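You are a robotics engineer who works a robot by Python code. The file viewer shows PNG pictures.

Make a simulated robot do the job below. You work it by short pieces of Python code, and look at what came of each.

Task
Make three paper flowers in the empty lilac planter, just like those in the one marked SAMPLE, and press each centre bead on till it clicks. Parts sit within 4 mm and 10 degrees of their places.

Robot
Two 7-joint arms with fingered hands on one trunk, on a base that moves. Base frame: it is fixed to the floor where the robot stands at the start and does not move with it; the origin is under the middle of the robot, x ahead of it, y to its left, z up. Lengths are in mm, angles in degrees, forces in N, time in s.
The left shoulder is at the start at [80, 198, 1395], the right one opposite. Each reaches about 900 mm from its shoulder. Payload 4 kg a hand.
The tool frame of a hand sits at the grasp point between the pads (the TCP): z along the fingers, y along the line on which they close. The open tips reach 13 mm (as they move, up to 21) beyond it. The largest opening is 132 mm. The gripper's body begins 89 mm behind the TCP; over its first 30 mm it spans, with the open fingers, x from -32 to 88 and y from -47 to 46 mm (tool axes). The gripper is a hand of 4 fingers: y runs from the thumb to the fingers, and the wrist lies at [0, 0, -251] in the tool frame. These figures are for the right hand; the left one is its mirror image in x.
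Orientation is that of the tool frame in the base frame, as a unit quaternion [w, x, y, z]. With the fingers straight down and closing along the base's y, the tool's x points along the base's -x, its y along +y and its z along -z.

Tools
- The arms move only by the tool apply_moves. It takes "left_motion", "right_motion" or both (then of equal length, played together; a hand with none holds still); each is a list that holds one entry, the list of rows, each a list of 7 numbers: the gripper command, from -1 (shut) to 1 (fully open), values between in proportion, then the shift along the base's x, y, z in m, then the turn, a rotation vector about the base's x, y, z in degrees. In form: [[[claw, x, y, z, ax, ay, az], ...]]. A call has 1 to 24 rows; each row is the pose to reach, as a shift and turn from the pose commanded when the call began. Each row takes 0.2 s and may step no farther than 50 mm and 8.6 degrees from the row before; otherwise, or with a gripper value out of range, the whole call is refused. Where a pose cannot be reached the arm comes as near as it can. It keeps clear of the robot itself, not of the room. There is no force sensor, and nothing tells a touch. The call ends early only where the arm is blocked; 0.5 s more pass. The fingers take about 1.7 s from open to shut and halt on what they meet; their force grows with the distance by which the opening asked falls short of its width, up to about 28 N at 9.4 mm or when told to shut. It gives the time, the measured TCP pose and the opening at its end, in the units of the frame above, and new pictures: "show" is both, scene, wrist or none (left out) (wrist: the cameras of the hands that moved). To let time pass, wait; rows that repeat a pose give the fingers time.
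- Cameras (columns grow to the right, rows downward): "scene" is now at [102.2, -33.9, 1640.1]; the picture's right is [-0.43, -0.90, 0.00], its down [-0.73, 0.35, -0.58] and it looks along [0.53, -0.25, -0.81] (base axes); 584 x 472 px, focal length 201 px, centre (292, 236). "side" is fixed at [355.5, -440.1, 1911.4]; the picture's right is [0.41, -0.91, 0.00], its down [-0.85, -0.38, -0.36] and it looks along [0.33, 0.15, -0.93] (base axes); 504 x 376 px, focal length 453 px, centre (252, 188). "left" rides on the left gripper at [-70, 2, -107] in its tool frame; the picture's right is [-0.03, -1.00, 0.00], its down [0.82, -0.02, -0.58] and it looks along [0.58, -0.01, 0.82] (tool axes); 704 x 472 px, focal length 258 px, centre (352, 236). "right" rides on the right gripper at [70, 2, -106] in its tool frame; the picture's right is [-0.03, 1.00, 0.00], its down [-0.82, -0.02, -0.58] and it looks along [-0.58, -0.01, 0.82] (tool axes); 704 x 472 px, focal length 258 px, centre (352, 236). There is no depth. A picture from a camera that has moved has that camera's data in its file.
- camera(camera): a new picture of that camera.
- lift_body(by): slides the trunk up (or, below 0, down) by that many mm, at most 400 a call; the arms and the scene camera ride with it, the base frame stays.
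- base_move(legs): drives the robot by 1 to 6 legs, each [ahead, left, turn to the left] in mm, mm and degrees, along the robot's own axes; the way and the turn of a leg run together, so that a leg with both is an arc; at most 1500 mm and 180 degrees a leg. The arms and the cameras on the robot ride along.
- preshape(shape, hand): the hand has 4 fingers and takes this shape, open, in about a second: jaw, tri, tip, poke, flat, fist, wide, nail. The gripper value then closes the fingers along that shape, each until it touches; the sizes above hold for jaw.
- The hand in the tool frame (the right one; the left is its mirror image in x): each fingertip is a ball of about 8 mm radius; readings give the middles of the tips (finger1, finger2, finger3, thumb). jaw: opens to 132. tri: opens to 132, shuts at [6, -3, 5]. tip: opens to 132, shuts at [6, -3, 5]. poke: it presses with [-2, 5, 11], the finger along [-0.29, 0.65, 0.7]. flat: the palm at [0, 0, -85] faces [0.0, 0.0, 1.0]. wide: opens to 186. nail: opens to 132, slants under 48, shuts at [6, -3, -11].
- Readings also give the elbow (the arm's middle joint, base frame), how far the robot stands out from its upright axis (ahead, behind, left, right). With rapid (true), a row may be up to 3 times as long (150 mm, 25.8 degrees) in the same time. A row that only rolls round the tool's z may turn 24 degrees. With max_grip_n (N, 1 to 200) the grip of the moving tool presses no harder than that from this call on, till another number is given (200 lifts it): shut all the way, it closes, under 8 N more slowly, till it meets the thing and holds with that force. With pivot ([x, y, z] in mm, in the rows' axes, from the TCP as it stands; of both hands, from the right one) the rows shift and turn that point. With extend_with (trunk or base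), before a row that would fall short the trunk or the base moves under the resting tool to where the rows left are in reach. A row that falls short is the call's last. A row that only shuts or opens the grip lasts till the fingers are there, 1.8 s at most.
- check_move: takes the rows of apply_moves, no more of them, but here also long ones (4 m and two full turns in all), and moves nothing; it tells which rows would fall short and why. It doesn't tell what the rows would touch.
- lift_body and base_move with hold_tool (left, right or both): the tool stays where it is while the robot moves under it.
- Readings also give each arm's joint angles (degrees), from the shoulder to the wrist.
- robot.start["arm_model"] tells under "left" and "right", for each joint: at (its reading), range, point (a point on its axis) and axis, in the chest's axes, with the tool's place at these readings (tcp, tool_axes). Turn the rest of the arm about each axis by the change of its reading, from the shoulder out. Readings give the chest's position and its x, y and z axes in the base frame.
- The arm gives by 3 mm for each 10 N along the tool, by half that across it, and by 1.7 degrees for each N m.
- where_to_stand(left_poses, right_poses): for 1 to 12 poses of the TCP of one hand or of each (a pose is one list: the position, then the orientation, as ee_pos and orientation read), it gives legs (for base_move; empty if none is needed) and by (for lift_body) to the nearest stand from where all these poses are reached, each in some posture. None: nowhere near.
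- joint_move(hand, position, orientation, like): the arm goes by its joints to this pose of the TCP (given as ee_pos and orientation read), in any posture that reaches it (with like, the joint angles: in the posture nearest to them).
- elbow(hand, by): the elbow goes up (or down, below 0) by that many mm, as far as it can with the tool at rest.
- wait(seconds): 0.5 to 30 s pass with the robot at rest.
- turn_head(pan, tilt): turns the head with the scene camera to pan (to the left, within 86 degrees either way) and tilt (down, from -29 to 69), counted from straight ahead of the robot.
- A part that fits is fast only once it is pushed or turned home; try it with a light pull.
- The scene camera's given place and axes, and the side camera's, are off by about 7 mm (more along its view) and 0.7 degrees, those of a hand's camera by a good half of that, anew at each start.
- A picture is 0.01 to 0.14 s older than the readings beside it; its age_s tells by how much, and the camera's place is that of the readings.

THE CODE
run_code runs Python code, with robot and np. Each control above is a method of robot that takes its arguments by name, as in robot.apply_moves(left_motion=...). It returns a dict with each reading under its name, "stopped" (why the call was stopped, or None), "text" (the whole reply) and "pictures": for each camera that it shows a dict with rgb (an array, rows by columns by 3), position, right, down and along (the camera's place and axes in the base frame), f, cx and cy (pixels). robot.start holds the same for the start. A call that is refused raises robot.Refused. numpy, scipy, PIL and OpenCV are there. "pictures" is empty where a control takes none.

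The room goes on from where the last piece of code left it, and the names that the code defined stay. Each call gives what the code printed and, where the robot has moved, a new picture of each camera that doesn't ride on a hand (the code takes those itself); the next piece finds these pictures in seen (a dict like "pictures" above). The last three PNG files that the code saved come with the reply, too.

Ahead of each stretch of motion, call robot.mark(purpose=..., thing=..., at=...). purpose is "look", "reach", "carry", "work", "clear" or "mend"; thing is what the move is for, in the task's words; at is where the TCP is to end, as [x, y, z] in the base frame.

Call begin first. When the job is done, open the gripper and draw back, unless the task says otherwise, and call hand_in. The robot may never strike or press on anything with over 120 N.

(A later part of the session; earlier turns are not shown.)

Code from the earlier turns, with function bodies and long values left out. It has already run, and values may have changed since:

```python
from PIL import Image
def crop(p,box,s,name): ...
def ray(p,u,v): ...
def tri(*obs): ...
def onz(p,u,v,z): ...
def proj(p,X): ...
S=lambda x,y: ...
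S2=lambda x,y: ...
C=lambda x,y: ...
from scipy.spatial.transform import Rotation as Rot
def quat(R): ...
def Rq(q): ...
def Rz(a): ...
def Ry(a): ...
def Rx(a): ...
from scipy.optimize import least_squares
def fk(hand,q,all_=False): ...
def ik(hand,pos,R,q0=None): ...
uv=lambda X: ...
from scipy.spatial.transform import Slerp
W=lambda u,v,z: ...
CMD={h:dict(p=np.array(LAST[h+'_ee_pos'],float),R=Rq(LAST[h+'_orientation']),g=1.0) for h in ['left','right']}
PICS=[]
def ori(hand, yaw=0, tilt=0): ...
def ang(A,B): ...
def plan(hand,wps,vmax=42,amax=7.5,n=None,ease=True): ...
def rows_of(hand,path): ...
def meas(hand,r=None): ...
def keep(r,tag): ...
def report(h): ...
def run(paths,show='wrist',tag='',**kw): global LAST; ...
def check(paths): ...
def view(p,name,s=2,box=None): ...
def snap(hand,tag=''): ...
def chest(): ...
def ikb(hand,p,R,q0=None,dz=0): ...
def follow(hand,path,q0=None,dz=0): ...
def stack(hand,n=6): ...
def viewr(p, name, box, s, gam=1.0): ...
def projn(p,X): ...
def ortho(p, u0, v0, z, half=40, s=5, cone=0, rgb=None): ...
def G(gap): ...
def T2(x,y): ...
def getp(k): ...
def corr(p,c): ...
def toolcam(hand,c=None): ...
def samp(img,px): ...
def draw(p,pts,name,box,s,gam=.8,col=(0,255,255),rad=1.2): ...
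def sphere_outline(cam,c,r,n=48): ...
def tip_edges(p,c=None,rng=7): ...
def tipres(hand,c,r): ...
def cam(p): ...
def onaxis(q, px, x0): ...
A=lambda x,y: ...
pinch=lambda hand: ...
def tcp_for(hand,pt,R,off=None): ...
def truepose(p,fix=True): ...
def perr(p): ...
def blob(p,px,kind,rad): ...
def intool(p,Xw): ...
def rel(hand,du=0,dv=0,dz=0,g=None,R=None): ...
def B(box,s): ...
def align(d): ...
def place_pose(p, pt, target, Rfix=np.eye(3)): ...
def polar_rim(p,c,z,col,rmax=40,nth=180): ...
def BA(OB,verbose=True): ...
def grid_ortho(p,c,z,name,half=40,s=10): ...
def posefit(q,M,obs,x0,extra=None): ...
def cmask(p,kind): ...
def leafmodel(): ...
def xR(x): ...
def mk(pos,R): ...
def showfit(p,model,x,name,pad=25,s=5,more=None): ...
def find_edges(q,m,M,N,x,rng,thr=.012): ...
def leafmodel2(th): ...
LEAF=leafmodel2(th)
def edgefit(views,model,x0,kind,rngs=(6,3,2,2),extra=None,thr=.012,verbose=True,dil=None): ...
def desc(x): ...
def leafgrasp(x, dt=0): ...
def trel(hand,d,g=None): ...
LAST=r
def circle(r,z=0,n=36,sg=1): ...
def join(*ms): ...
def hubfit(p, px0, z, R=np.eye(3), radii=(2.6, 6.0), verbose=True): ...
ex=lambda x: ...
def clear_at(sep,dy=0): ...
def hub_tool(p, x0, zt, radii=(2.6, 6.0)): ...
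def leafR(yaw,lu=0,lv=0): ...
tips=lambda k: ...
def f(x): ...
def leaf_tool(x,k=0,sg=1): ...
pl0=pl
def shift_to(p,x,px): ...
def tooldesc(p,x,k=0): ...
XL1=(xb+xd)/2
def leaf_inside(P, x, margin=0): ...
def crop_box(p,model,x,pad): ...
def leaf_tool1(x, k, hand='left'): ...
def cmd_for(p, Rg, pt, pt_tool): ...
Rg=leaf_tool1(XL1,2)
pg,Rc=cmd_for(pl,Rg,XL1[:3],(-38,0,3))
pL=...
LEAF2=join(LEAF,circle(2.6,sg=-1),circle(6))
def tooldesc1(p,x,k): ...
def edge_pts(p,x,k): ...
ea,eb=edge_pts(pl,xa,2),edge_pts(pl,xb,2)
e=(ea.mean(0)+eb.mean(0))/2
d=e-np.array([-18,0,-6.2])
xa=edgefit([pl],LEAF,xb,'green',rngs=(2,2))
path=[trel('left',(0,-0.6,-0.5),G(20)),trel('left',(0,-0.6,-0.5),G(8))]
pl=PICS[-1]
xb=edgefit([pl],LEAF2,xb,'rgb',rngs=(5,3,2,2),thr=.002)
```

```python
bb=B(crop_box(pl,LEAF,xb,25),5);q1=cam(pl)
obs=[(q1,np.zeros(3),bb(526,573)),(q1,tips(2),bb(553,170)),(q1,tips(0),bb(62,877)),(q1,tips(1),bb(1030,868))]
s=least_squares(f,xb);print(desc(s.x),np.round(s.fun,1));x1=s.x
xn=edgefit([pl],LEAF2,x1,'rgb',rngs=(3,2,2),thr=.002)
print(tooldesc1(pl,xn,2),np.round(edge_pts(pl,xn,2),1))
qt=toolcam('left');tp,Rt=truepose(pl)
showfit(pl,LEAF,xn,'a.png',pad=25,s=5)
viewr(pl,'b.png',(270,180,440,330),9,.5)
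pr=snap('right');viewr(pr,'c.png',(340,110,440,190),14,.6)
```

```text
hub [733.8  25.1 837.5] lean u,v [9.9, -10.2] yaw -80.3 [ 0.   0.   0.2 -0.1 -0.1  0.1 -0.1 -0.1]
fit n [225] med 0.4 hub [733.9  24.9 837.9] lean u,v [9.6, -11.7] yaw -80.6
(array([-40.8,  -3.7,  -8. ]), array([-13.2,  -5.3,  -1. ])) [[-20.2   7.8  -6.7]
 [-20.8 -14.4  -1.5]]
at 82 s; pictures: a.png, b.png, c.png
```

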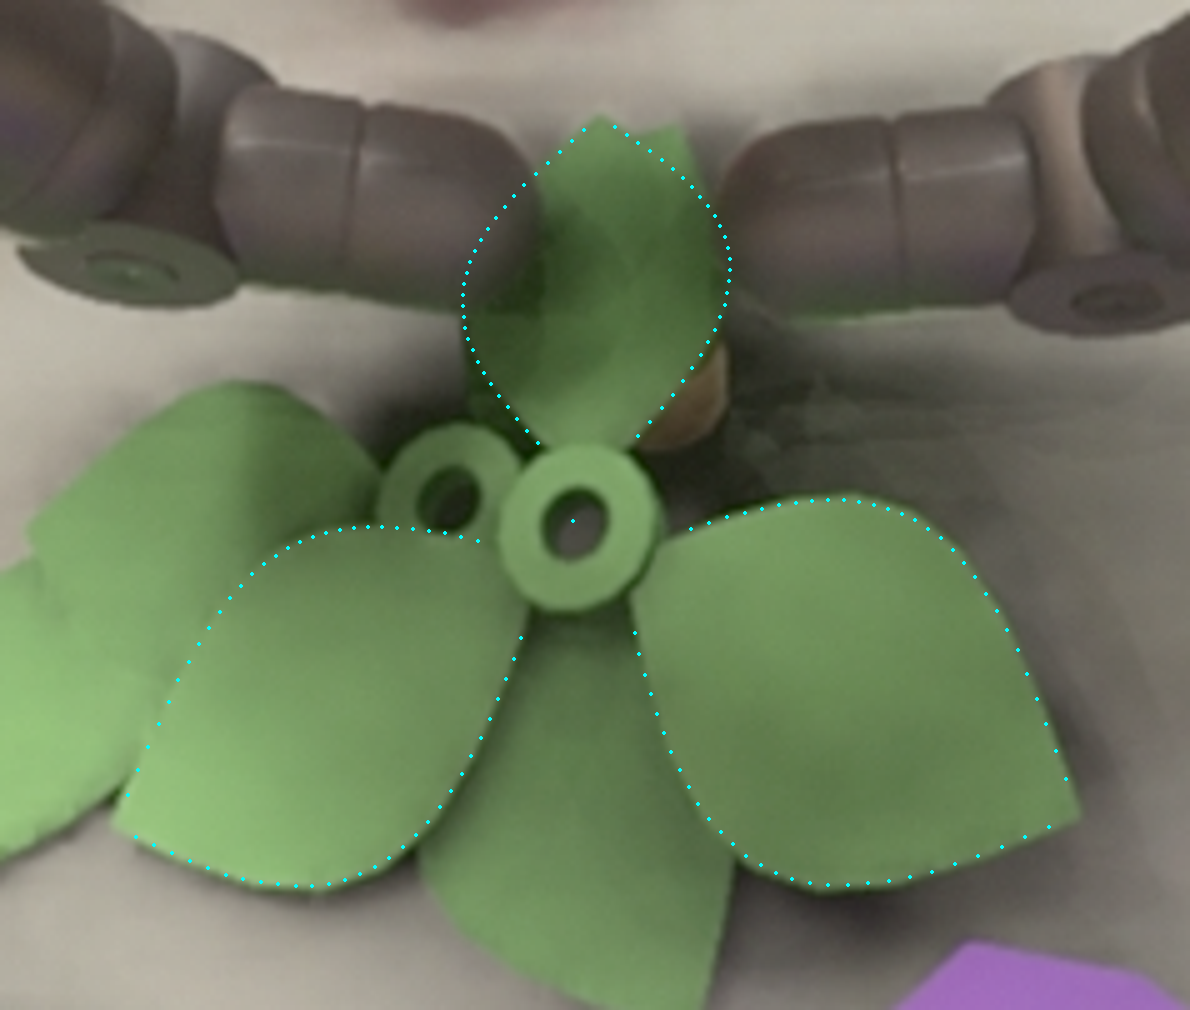

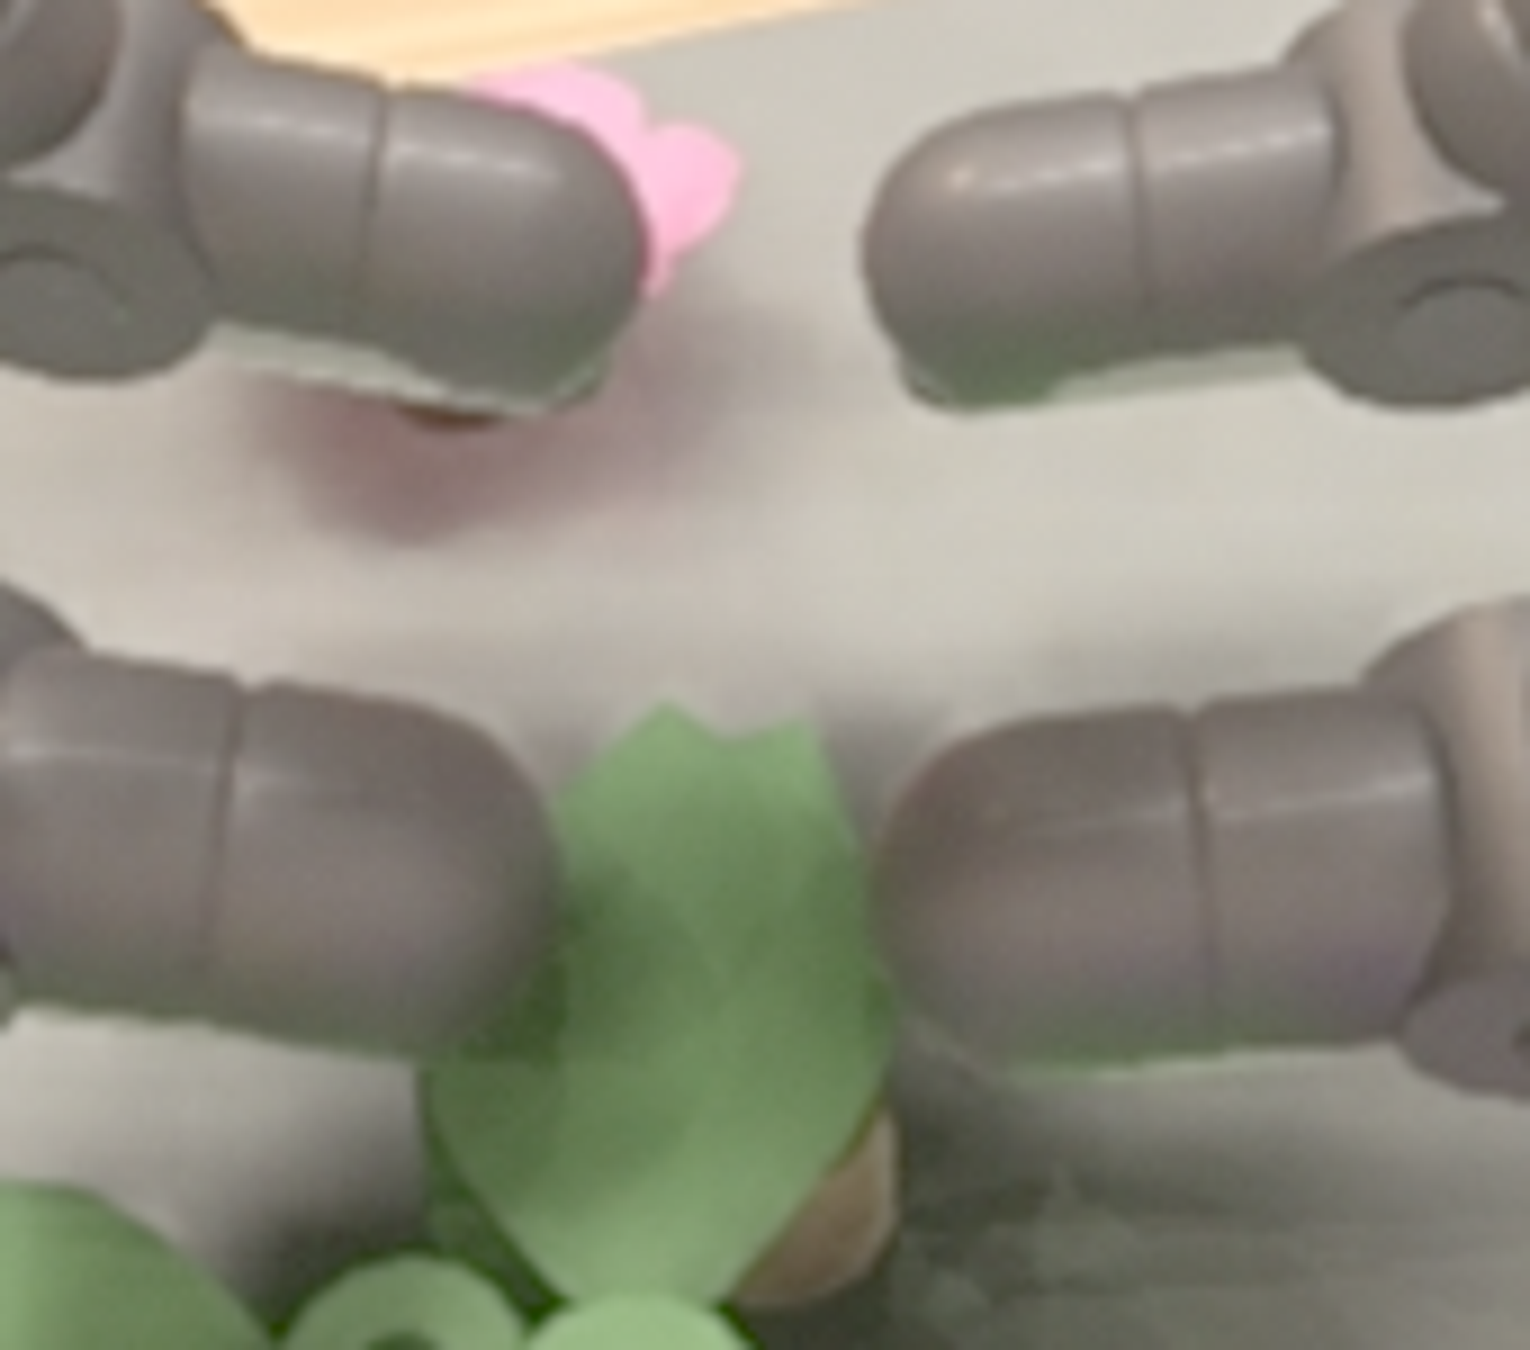

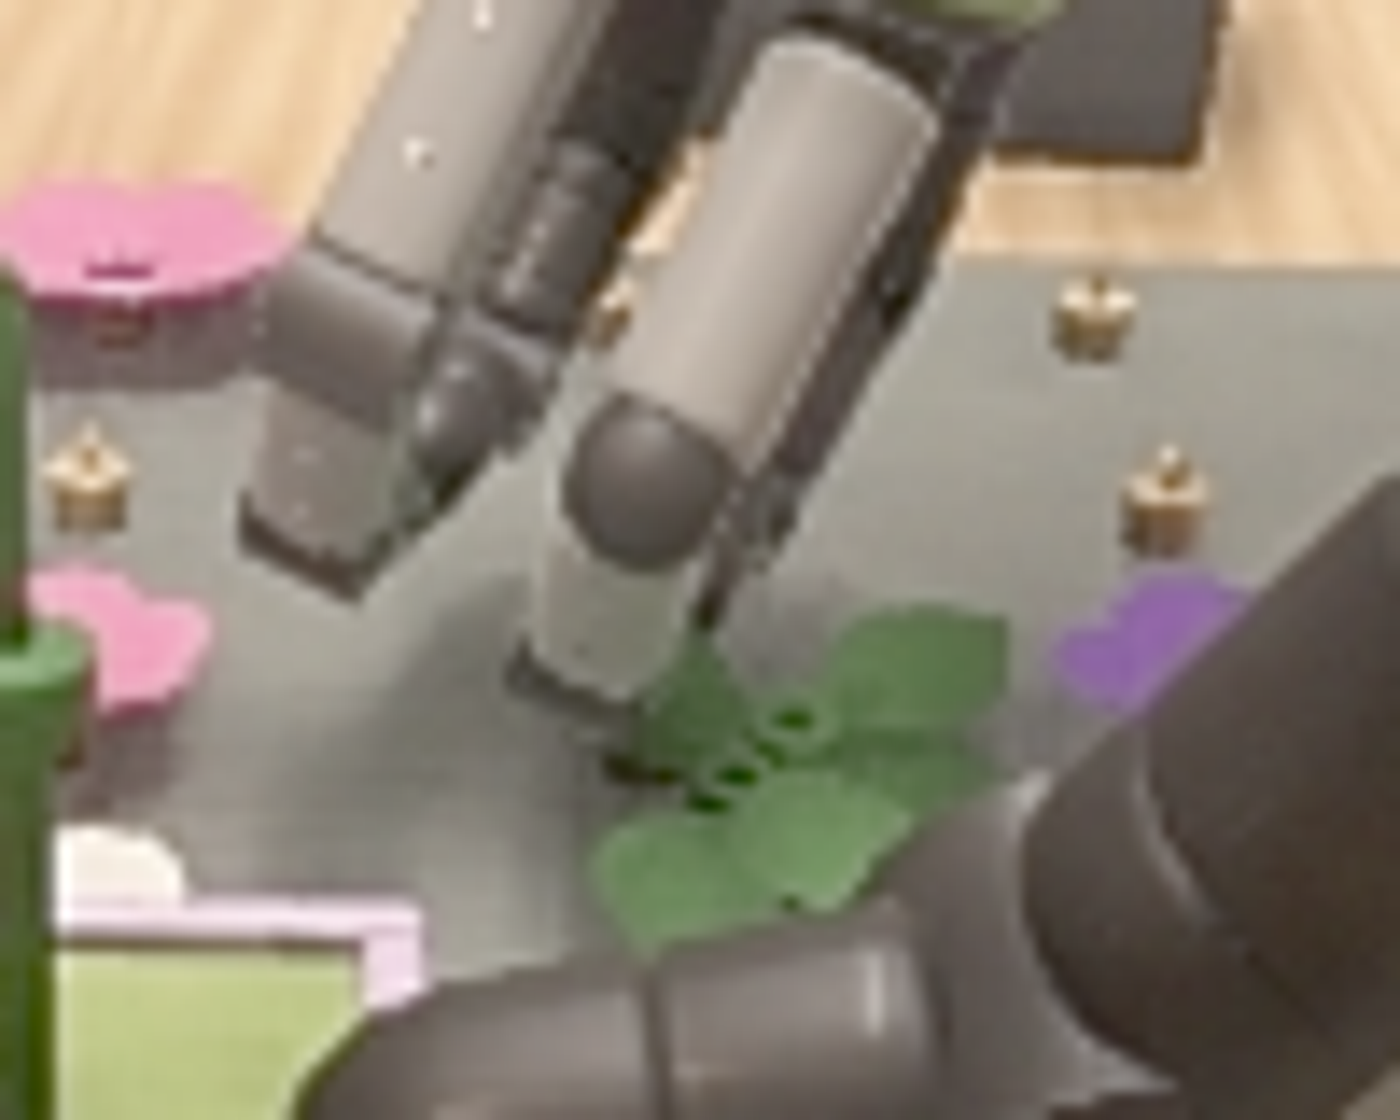

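```python
pl2=snap('left','l1b later')
ims=[viewr(p,None,(280,190,430,330),6,.55) for p in (pl,pl2)]
im=Image.new('RGB',(1800,840));[im.paste(a,(900*i,0)) for i,a in enumerate(ims)];im.save('a.png')
pr=snap('right');viewr(pr,'b.png',(310,220,400,300),14,.5)
print(pl2['age_s'],pl['age_s'])
```

```text
0.042 0.038
at 82 s; pictures: a.png, b.png
```

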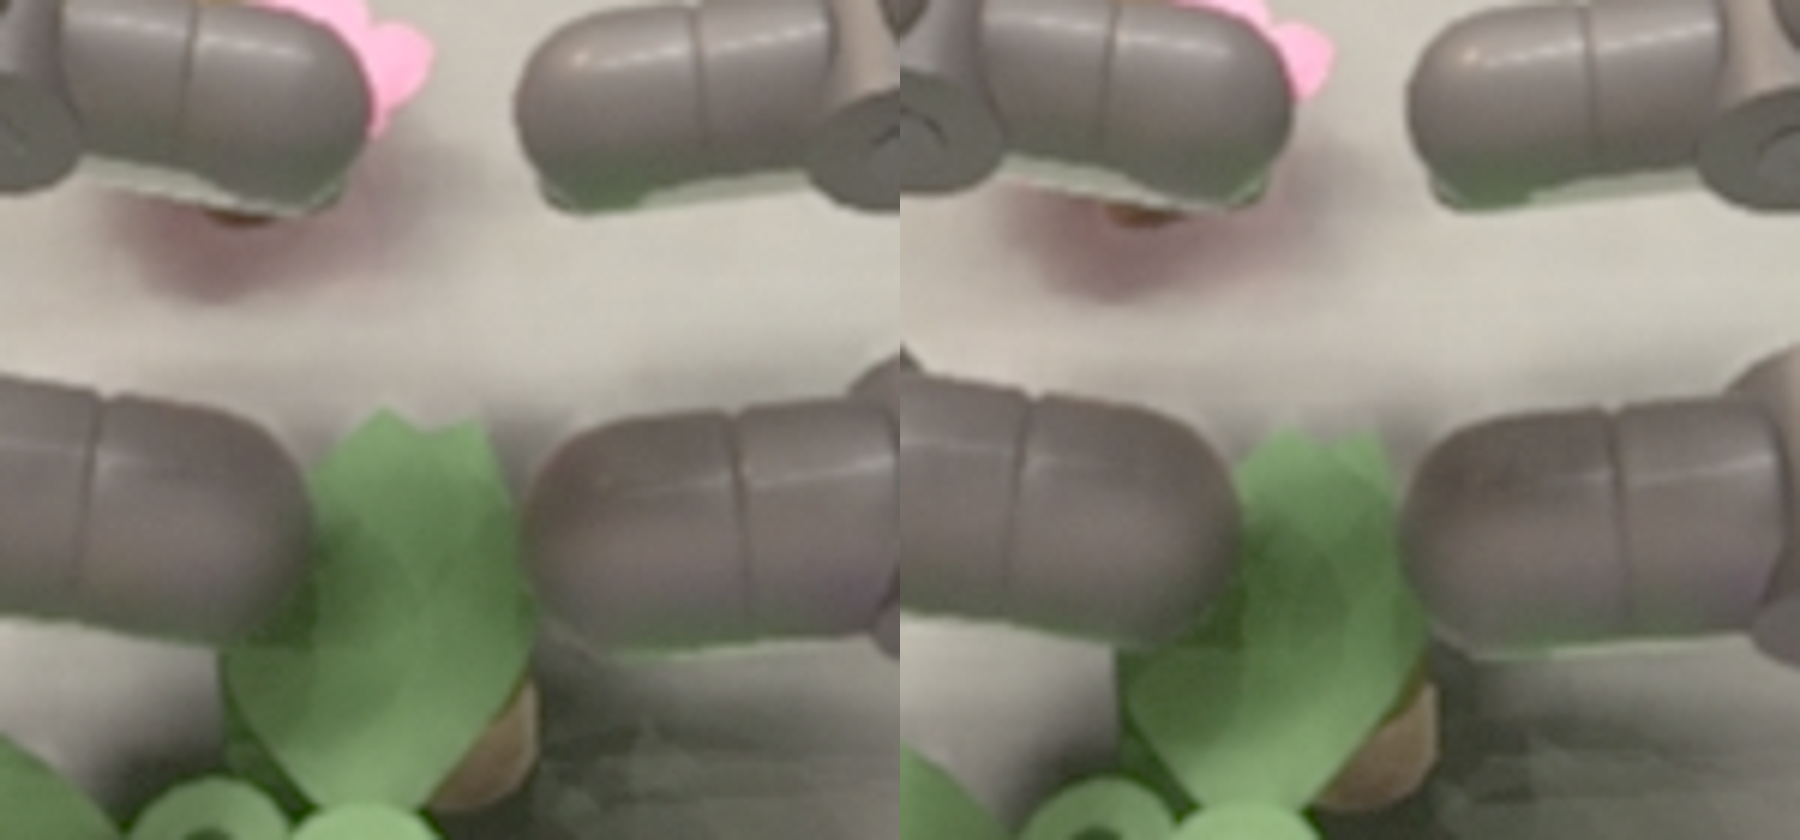

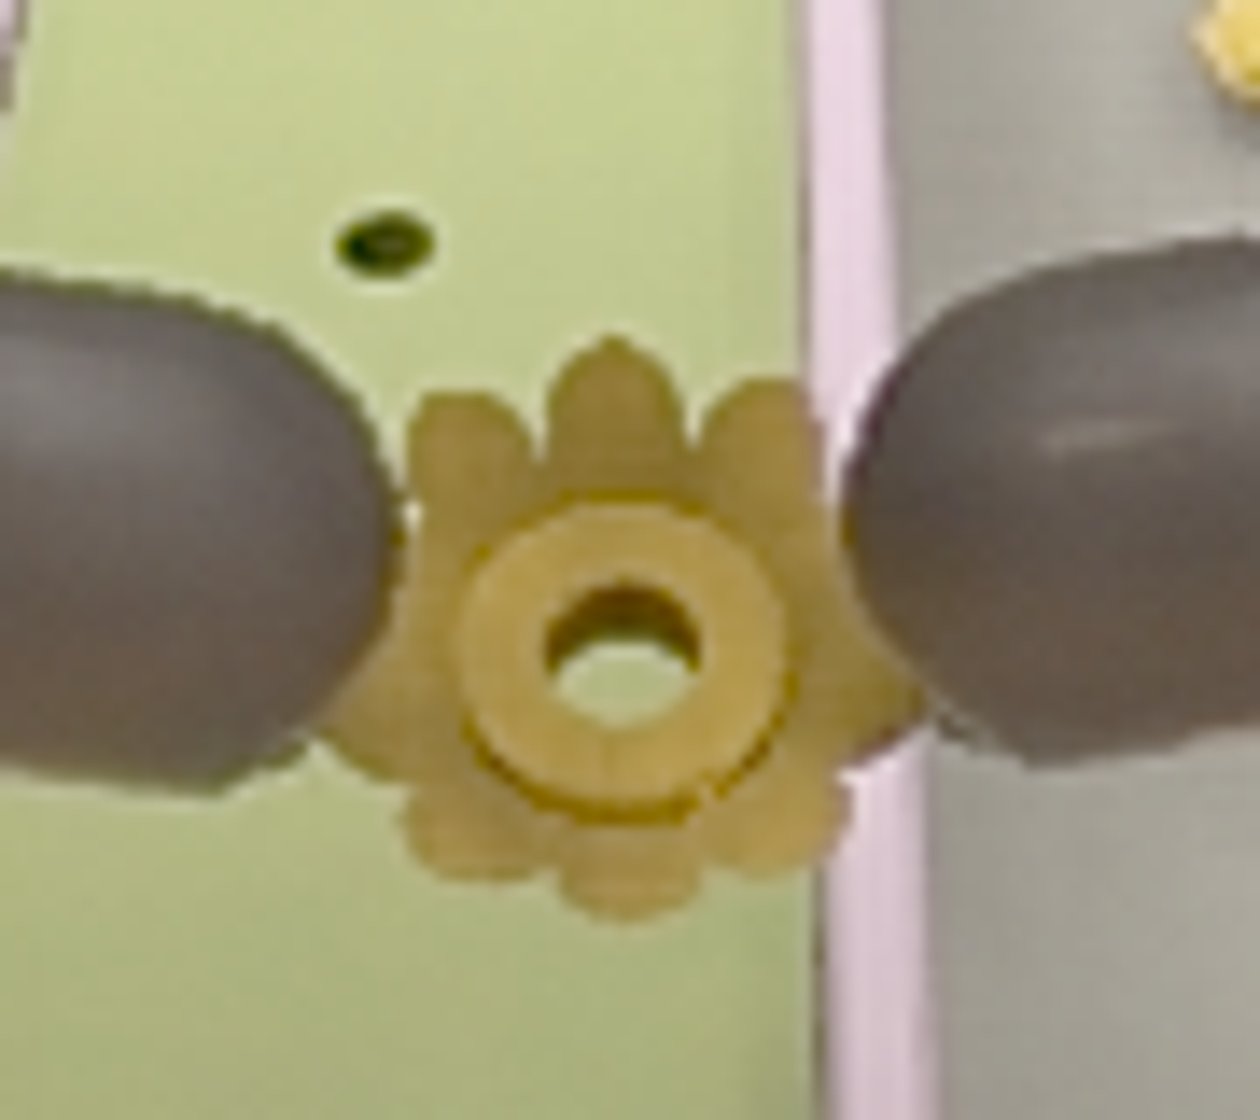

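```python
pf=pl0
qt=toolcam('left')
pts=np.vstack([sphere_outline(qt,np.array([sx,sy*15.9,-11.]),8,n=40) for sx in(-18,18) for sy in(-1,1)])
i1=draw(pf,pts,None,(295,185,415,235),13,.45,rad=1.5);i2=draw(pf,pts,None,(290,250,410,305),13,.45,rad=1.5)
im=Image.new('RGB',(1560,1365));im.paste(i1,(0,0));im.paste(i2,(0,650));im.save('a.png')
viewr(pf,'b.png',(0,170,70,280),12,.5)
for p in PICS[-22:]: print(p['i'],p['hand'],p['tag'],np.round(uv(p['tp'])))
```

```text
55 right up_y3 [ 810. -384.  835.]
56 left tipup [718.  37. 851.]
57 left tipup [718.  37. 851.]
58 left tipup2 [719.  10. 861.]
59 left tipup2 [719.  10. 861.]
60 left pre_l1 [796. 124. 844.]
61 left l1 hover [796. 124. 844.]
62 right y3 held [ 810. -384.  835.]
63 left l1 down [795. 125. 832.]
64 left l1 close [797. 124. 834.]
65 left l1 lift [797. 124. 839.]
66 right  [ 810. -384.  835.]
67 right l1 over [ 678. -307.  949.]
68 left l1 over [ 656. -137.  956.]
69 left l1b hover [734.  35. 853.]
70 right  [ 676. -307.  951.]
71 left l1b hover2 [701.  40. 852.]
72 left l1b down [698.  41. 845.]
73 left l1b close [698.  40. 845.]
74 right  [ 678. -305.  950.]
75 left l1b later [698.  40. 845.]
76 right  [ 678. -305.  950.]
at 82 s; pictures: a.png, b.png
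```

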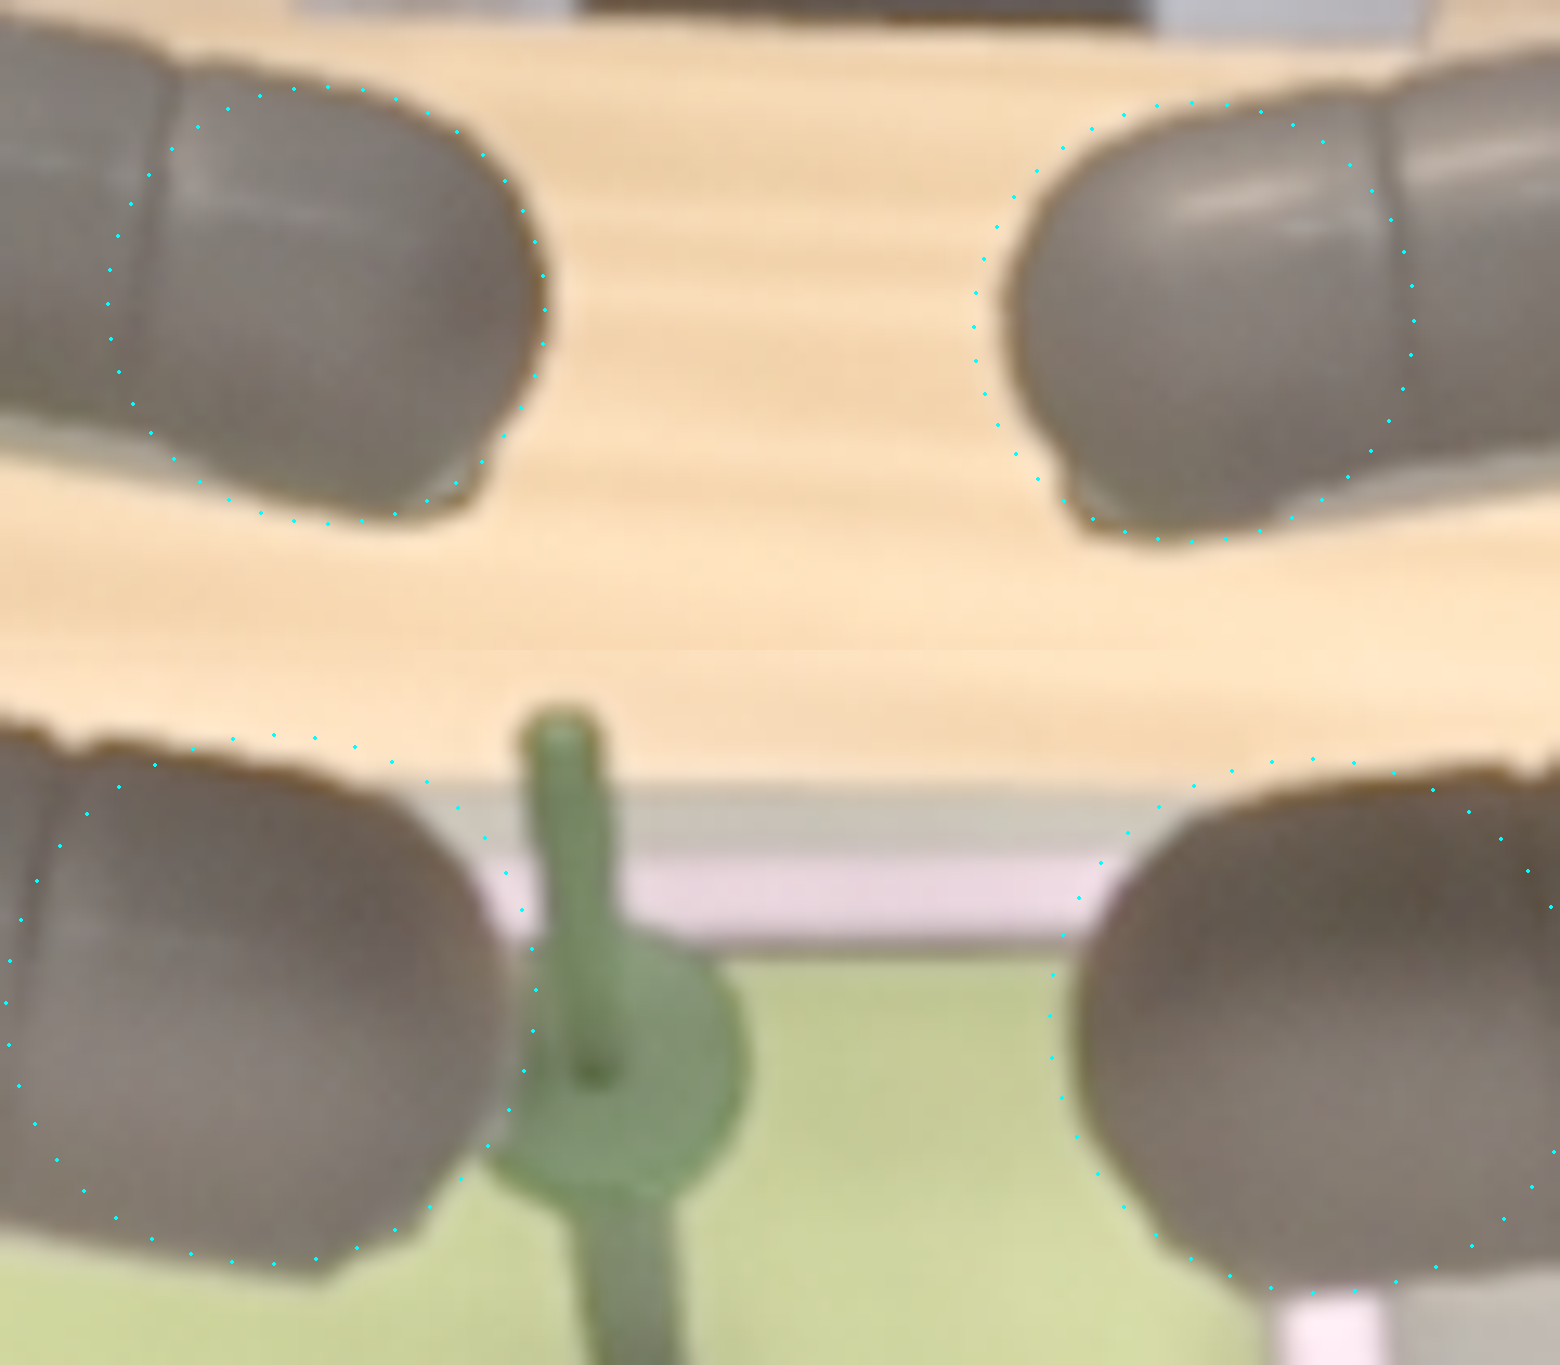

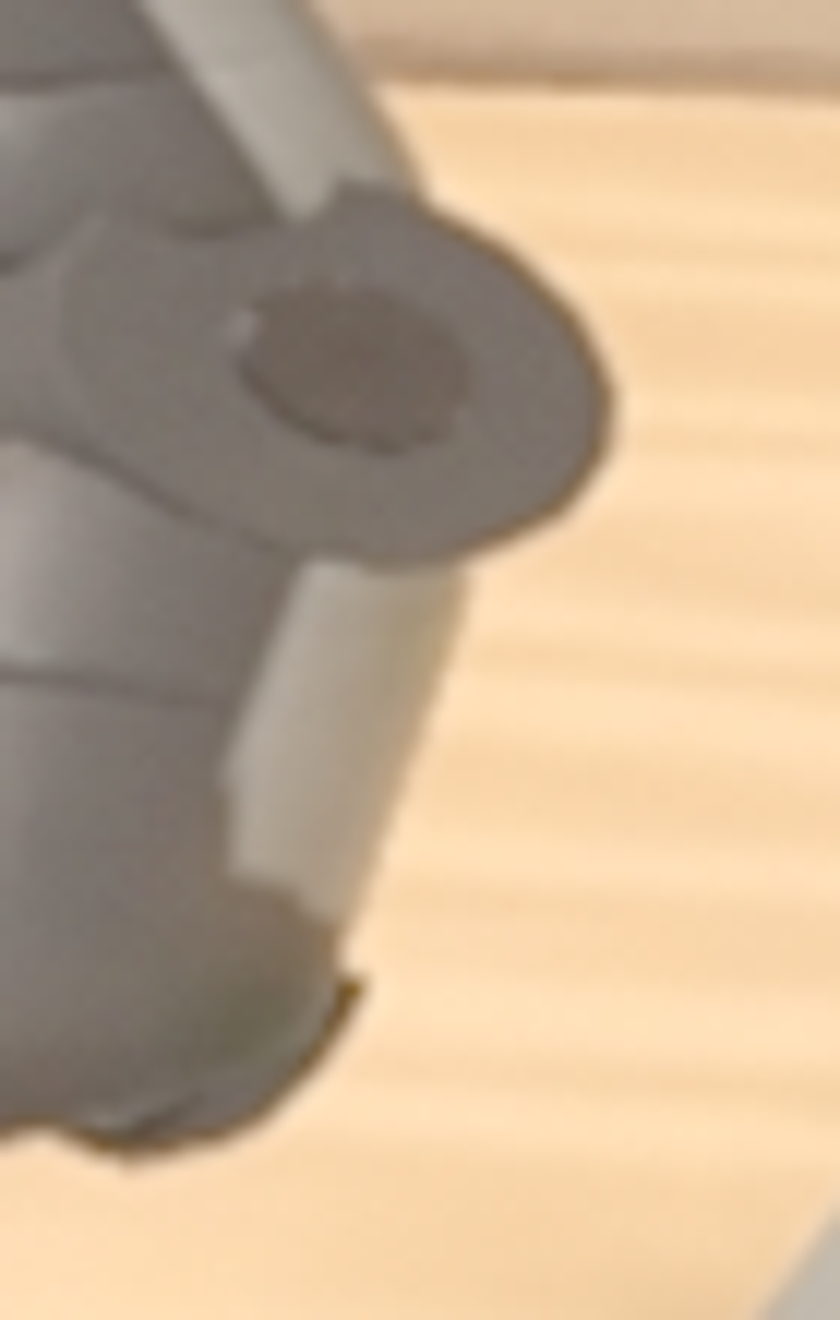

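```python
xm=edgefit([pl2],LEAF2,xn,'rgb',rngs=(5,3,2,2),thr=.002)
print(tooldesc1(pl2,xm,2),np.round(edge_pts(pl2,xm,2),1))
pts=np.vstack([sphere_outline(cam(pl2),truepose(pl2)[0]+truepose(pl2)[1]@np.array([sx,sy,-11.]),7.7,n=40) for sx,sy in((-18,-13.7),(-18,13.3))])
px=np.vstack([projn(cam(pl2),LEAF2[0]@xR(xm).T+xm[:3]),pts])
draw(pl2,px,'a.png',(220,235,470,440),6,.55,rad=1.5)
for i in (52,53,54,55):
    print(PICS[i]['tag'],PICS[i]['hand'],np.round(uv(PICS[i]['tp']),1),PICS[i]['tips'].tolist())
print([(p['i'],p['tag']) for p in PICS[20:60]])
```

```text
fit n [218] med 0.33 hub [733.8  23.5 839.4] lean u,v [2.4, -13.8] yaw -81.4
(array([-40.7,  -5.1,  -9.3]), array([-17.7, -11.1,   0.3])) [[-20.7   7.1  -7. ]
 [-21.2 -14.7  -0.1]]
at_y3 right [ 810.7 -381.4  827.2] [[18.0, 22.4, -10.5], [-17.6, 22.3, -11.0], [-17.8, -21.5, -11.1], [17.9, -22.1, -10.4]]
grip_y3 right [ 807.5 -383.2  827.2] [[17.9, 14.8, -10.8], [-18.0, 13.8, -11.1], [-17.9, -13.6, -11.3], [17.5, -17.4, -11.6]]
grip_y3 right [ 807.5 -383.2  827.2] [[17.9, 14.8, -10.8], [-18.0, 13.8, -11.1], [-17.9, -13.6, -11.3], [17.5, -17.4, -11.6]]
up_y3 right [ 809.9 -384.1  835. ] [[18.5, 13.9, -11.1], [-17.5, 12.5, -10.4], [-18.7, -11.4, -12.1], [17.7, -15.9, -11.0]]
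[(20, 'open_h1'), (21, 'pre_l3'), (22, 'pre_l3'), (23, 'at_l3'), (24, 'grip_l3'), (25, 'up_l3'), (26, 'up_l3'), (27, 'slip'), (28, 'slip'), (29, 'letdown'), (30, 'letdown'), (31, 'letdown'), (32, 'pre_l3b'), (33, 'pre_l3b'), (34, 'at_l3b'), (35, 'grip_l3b'), (36, 'nail30'), (37, 'walk'), (38, 'over_l2'), (39, 'pre_l2'), (40, 'pre_l2b'), (41, 'at_l2'), (42, 'at_l2'), (43, 'grip_l2'), (44, 'grip_l2'), (45, 'grip_l2'), (46, 'grip_l2'), (47, 'up_l2'), (48, 'up_l2'), (49, 'up_l2'), (50, 'up_l2'), (51, 'pre_y3'), (52, 'at_y3'), (53, 'grip_y3'), (54, 'grip_y3'), (55, 'up_y3'), (56, 'tipup'), (57, 'tipup'), (58, 'tipup2'), (59, 'tipup2')]
at 82 s; pictures: a.png
```

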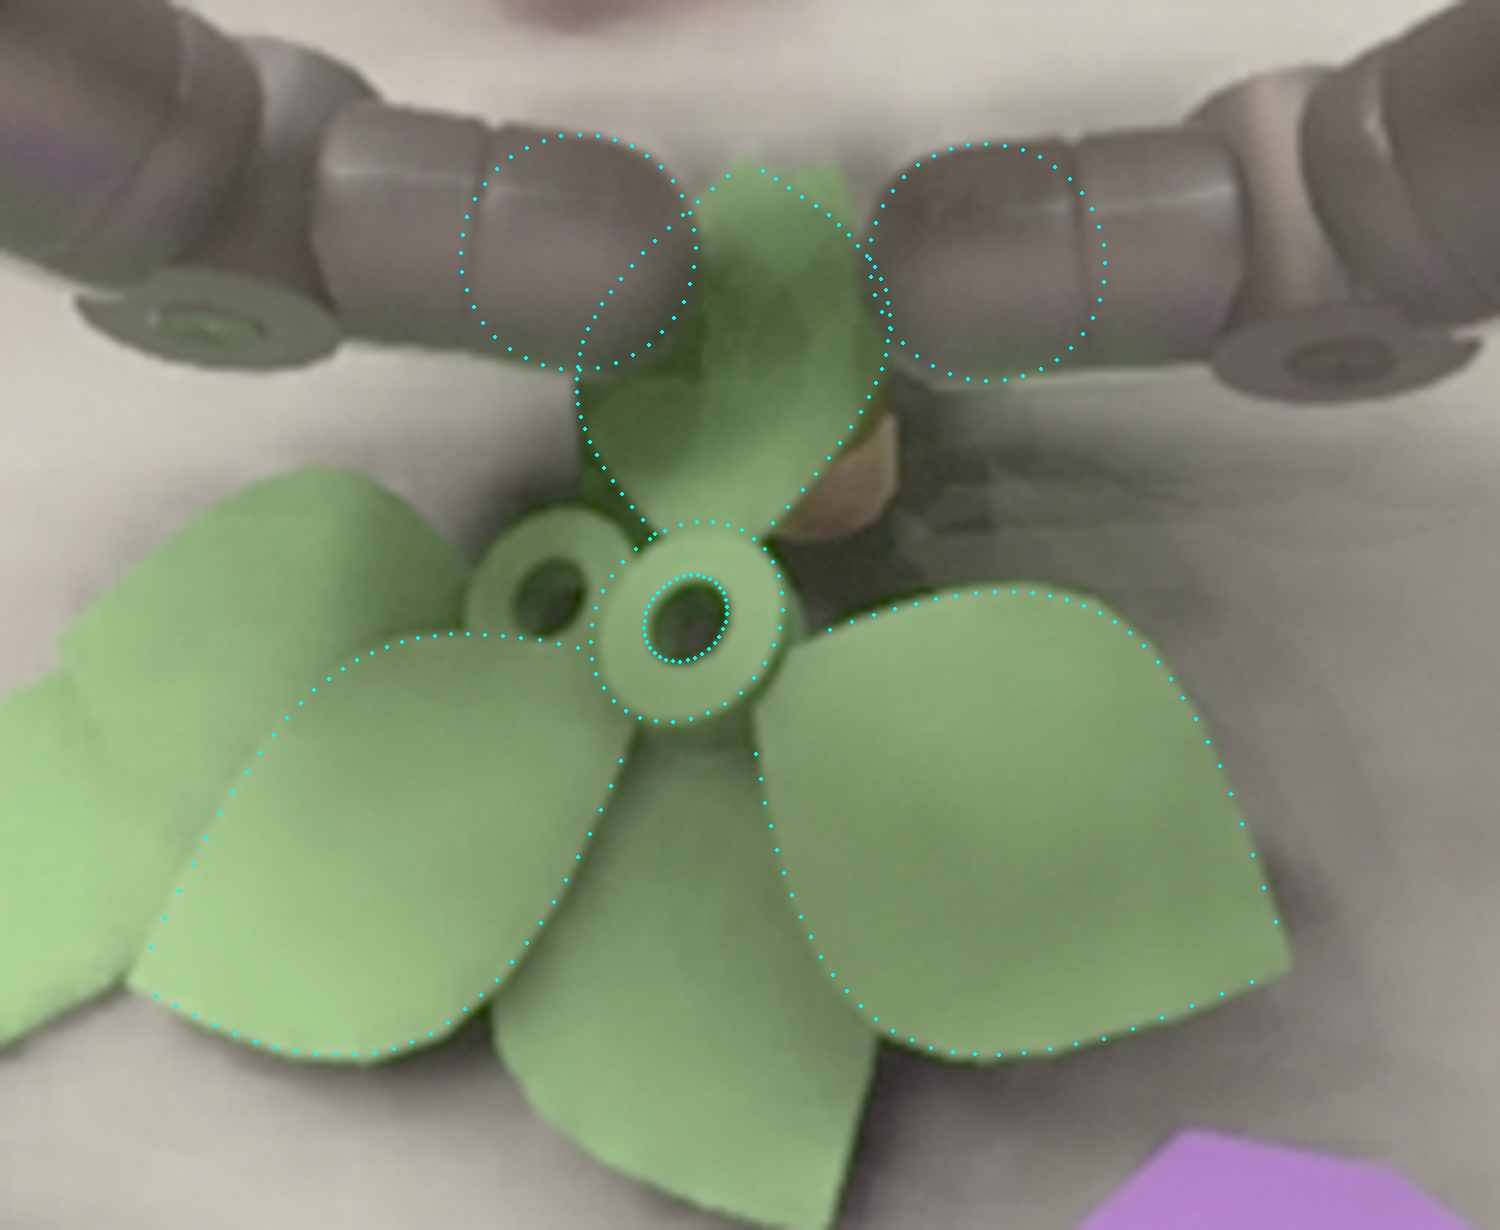

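```python
from PIL import ImageDraw
def sheet(ids,name,box=(232,170,472,370),s=2.2,cols=3,gam=.6):
    ims=[]
    for i in ids:
        p=PICS[i];a=viewr(p,None,box,s,gam);ImageDraw.Draw(a).text((4,4),f"{i} {p['tag']}",fill=(255,255,0));ims.append(a)
    w,h=ims[0].size;im=Image.new('RGB',(w*cols,h*((len(ims)+cols-1)//cols)))
    for j,a in enumerate(ims): im.paste(a,(w*(j%cols),h*(j//cols)))
    im.save(name)
ids=[i for i in range(21,60) if PICS[i]['hand']=='left'];print(ids)
for i in ids: print(i,PICS[i]['tag'],np.round(uv(PICS[i]['tp']),1),PICS[i]['tips'][[0,3]].tolist())
sheet([i for i in ids if 23<=i<=37][:12],'a.png');sheet([i for i in ids if 40<=i<=59][:12],'b.png')
```

```text
[22, 23, 24, 25, 27, 29, 30, 32, 34, 35, 37, 38, 39, 40, 41, 43, 44, 45, 46, 47, 48, 50, 56, 57, 58, 59]
22 pre_l3 [719.9 -72.6 861.7] [[-18.3, 23.6, 5.6], [-18.1, -23.9, 4.5]]
23 at_l3 [719.6 -72.9 844.5] [[-17.4, 20.7, 4.8], [-18.1, -20.5, 5.2]]
24 grip_l3 [717.6 -73.6 845.1] [[-18.5, 17.5, 6.6], [-18.7, -14.9, 6.2]]
25 up_l3 [718.1 -74.5 875.1] [[-18.1, 7.9, 6.4], [-19.2, -8.1, 5.6]]
27 slip [718.1 -74.5 875.1] [[-18.1, 7.9, 6.4], [-19.2, -8.1, 5.6]]
29 letdown [ 740.2 -102.4  863.1] [[-18.2, 6.5, 4.4], [-18.4, -6.4, 4.9]]
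30 letdown [ 740.2 -102.4  863.1] [[-18.2, 6.5, 4.4], [-18.4, -6.4, 4.9]]
32 pre_l3b [707.1 -35.1 869.3] [[-17.5, 24.2, 4.7], [-19.0, -24.9, 4.8]]
34 at_l3b [697.9 -35.  856.1] [[-17.6, 22.9, 4.9], [-19.2, -22.4, 5.1]]
35 grip_l3b [697.9 -33.9 856.7] [[-17.2, 16.1, 5.2], [-19.3, -16.4, 5.9]]
37 walk [700.4 -15.1 861.5] [[-18.7, 7.0, 3.6], [-19.1, -8.6, 4.6]]
38 over_l2 [717.9  45.5 872.4] [[-18.9, 38.1, 6.2], [-18.8, -38.0, 4.5]]
39 pre_l2 [717.4  45.6 844.5] [[-18.0, 30.3, -9.7], [-19.9, -41.6, 2.1]]
40 pre_l2b [717.4  45.6 844.5] [[-18.0, 30.3, -9.7], [-19.9, -41.6, 2.1]]
41 at_l2 [718.5  44.5 833.6] [[-18.5, 21.9, -9.6], [-19.4, -20.0, -10.7]]
43 grip_l2 [718.6  44.5 834.2] [[-18.6, 12.7, -12.1], [-19.4, -15.6, -12.2]]
44 grip_l2 [718.6  44.5 834.2] [[-18.6, 12.7, -12.1], [-19.4, -15.6, -12.2]]
45 grip_l2 [718.1  45.5 830.1] [[-18.3, 17.0, -12.1], [-18.7, -17.1, -10.1]]
46 grip_l2 [718.1  45.5 830.1] [[-18.3, 17.0, -12.1], [-18.7, -17.1, -10.1]]
47 up_l2 [718.   44.6 841.5] [[-18.2, 13.0, -11.7], [-19.0, -13.5, -11.9]]
48 up_l2 [718.   44.6 841.5] [[-18.2, 13.0, -11.7], [-19.0, -13.5, -11.9]]
50 up_l2 [718.   44.6 841.5] [[-18.2, 13.0, -11.7], [-19.0, -13.5, -11.9]]
56 tipup [717.9  36.8 851.1] [[-18.2, 10.4, -12.2], [-19.0, -12.2, -11.8]]
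57 tipup [717.9  36.8 851.1] [[-18.2, 10.4, -12.2], [-19.0, -12.2, -11.8]]
58 tipup2 [718.7   9.9 861.1] [[-18.7, 9.0, -10.8], [-18.9, -9.7, -11.4]]
59 tipup2 [718.7   9.9 861.1] [[-18.7, 9.0, -10.8], [-18.9, -9.7, -11.4]]
at 82 s; pictures: a.png, b.png
```

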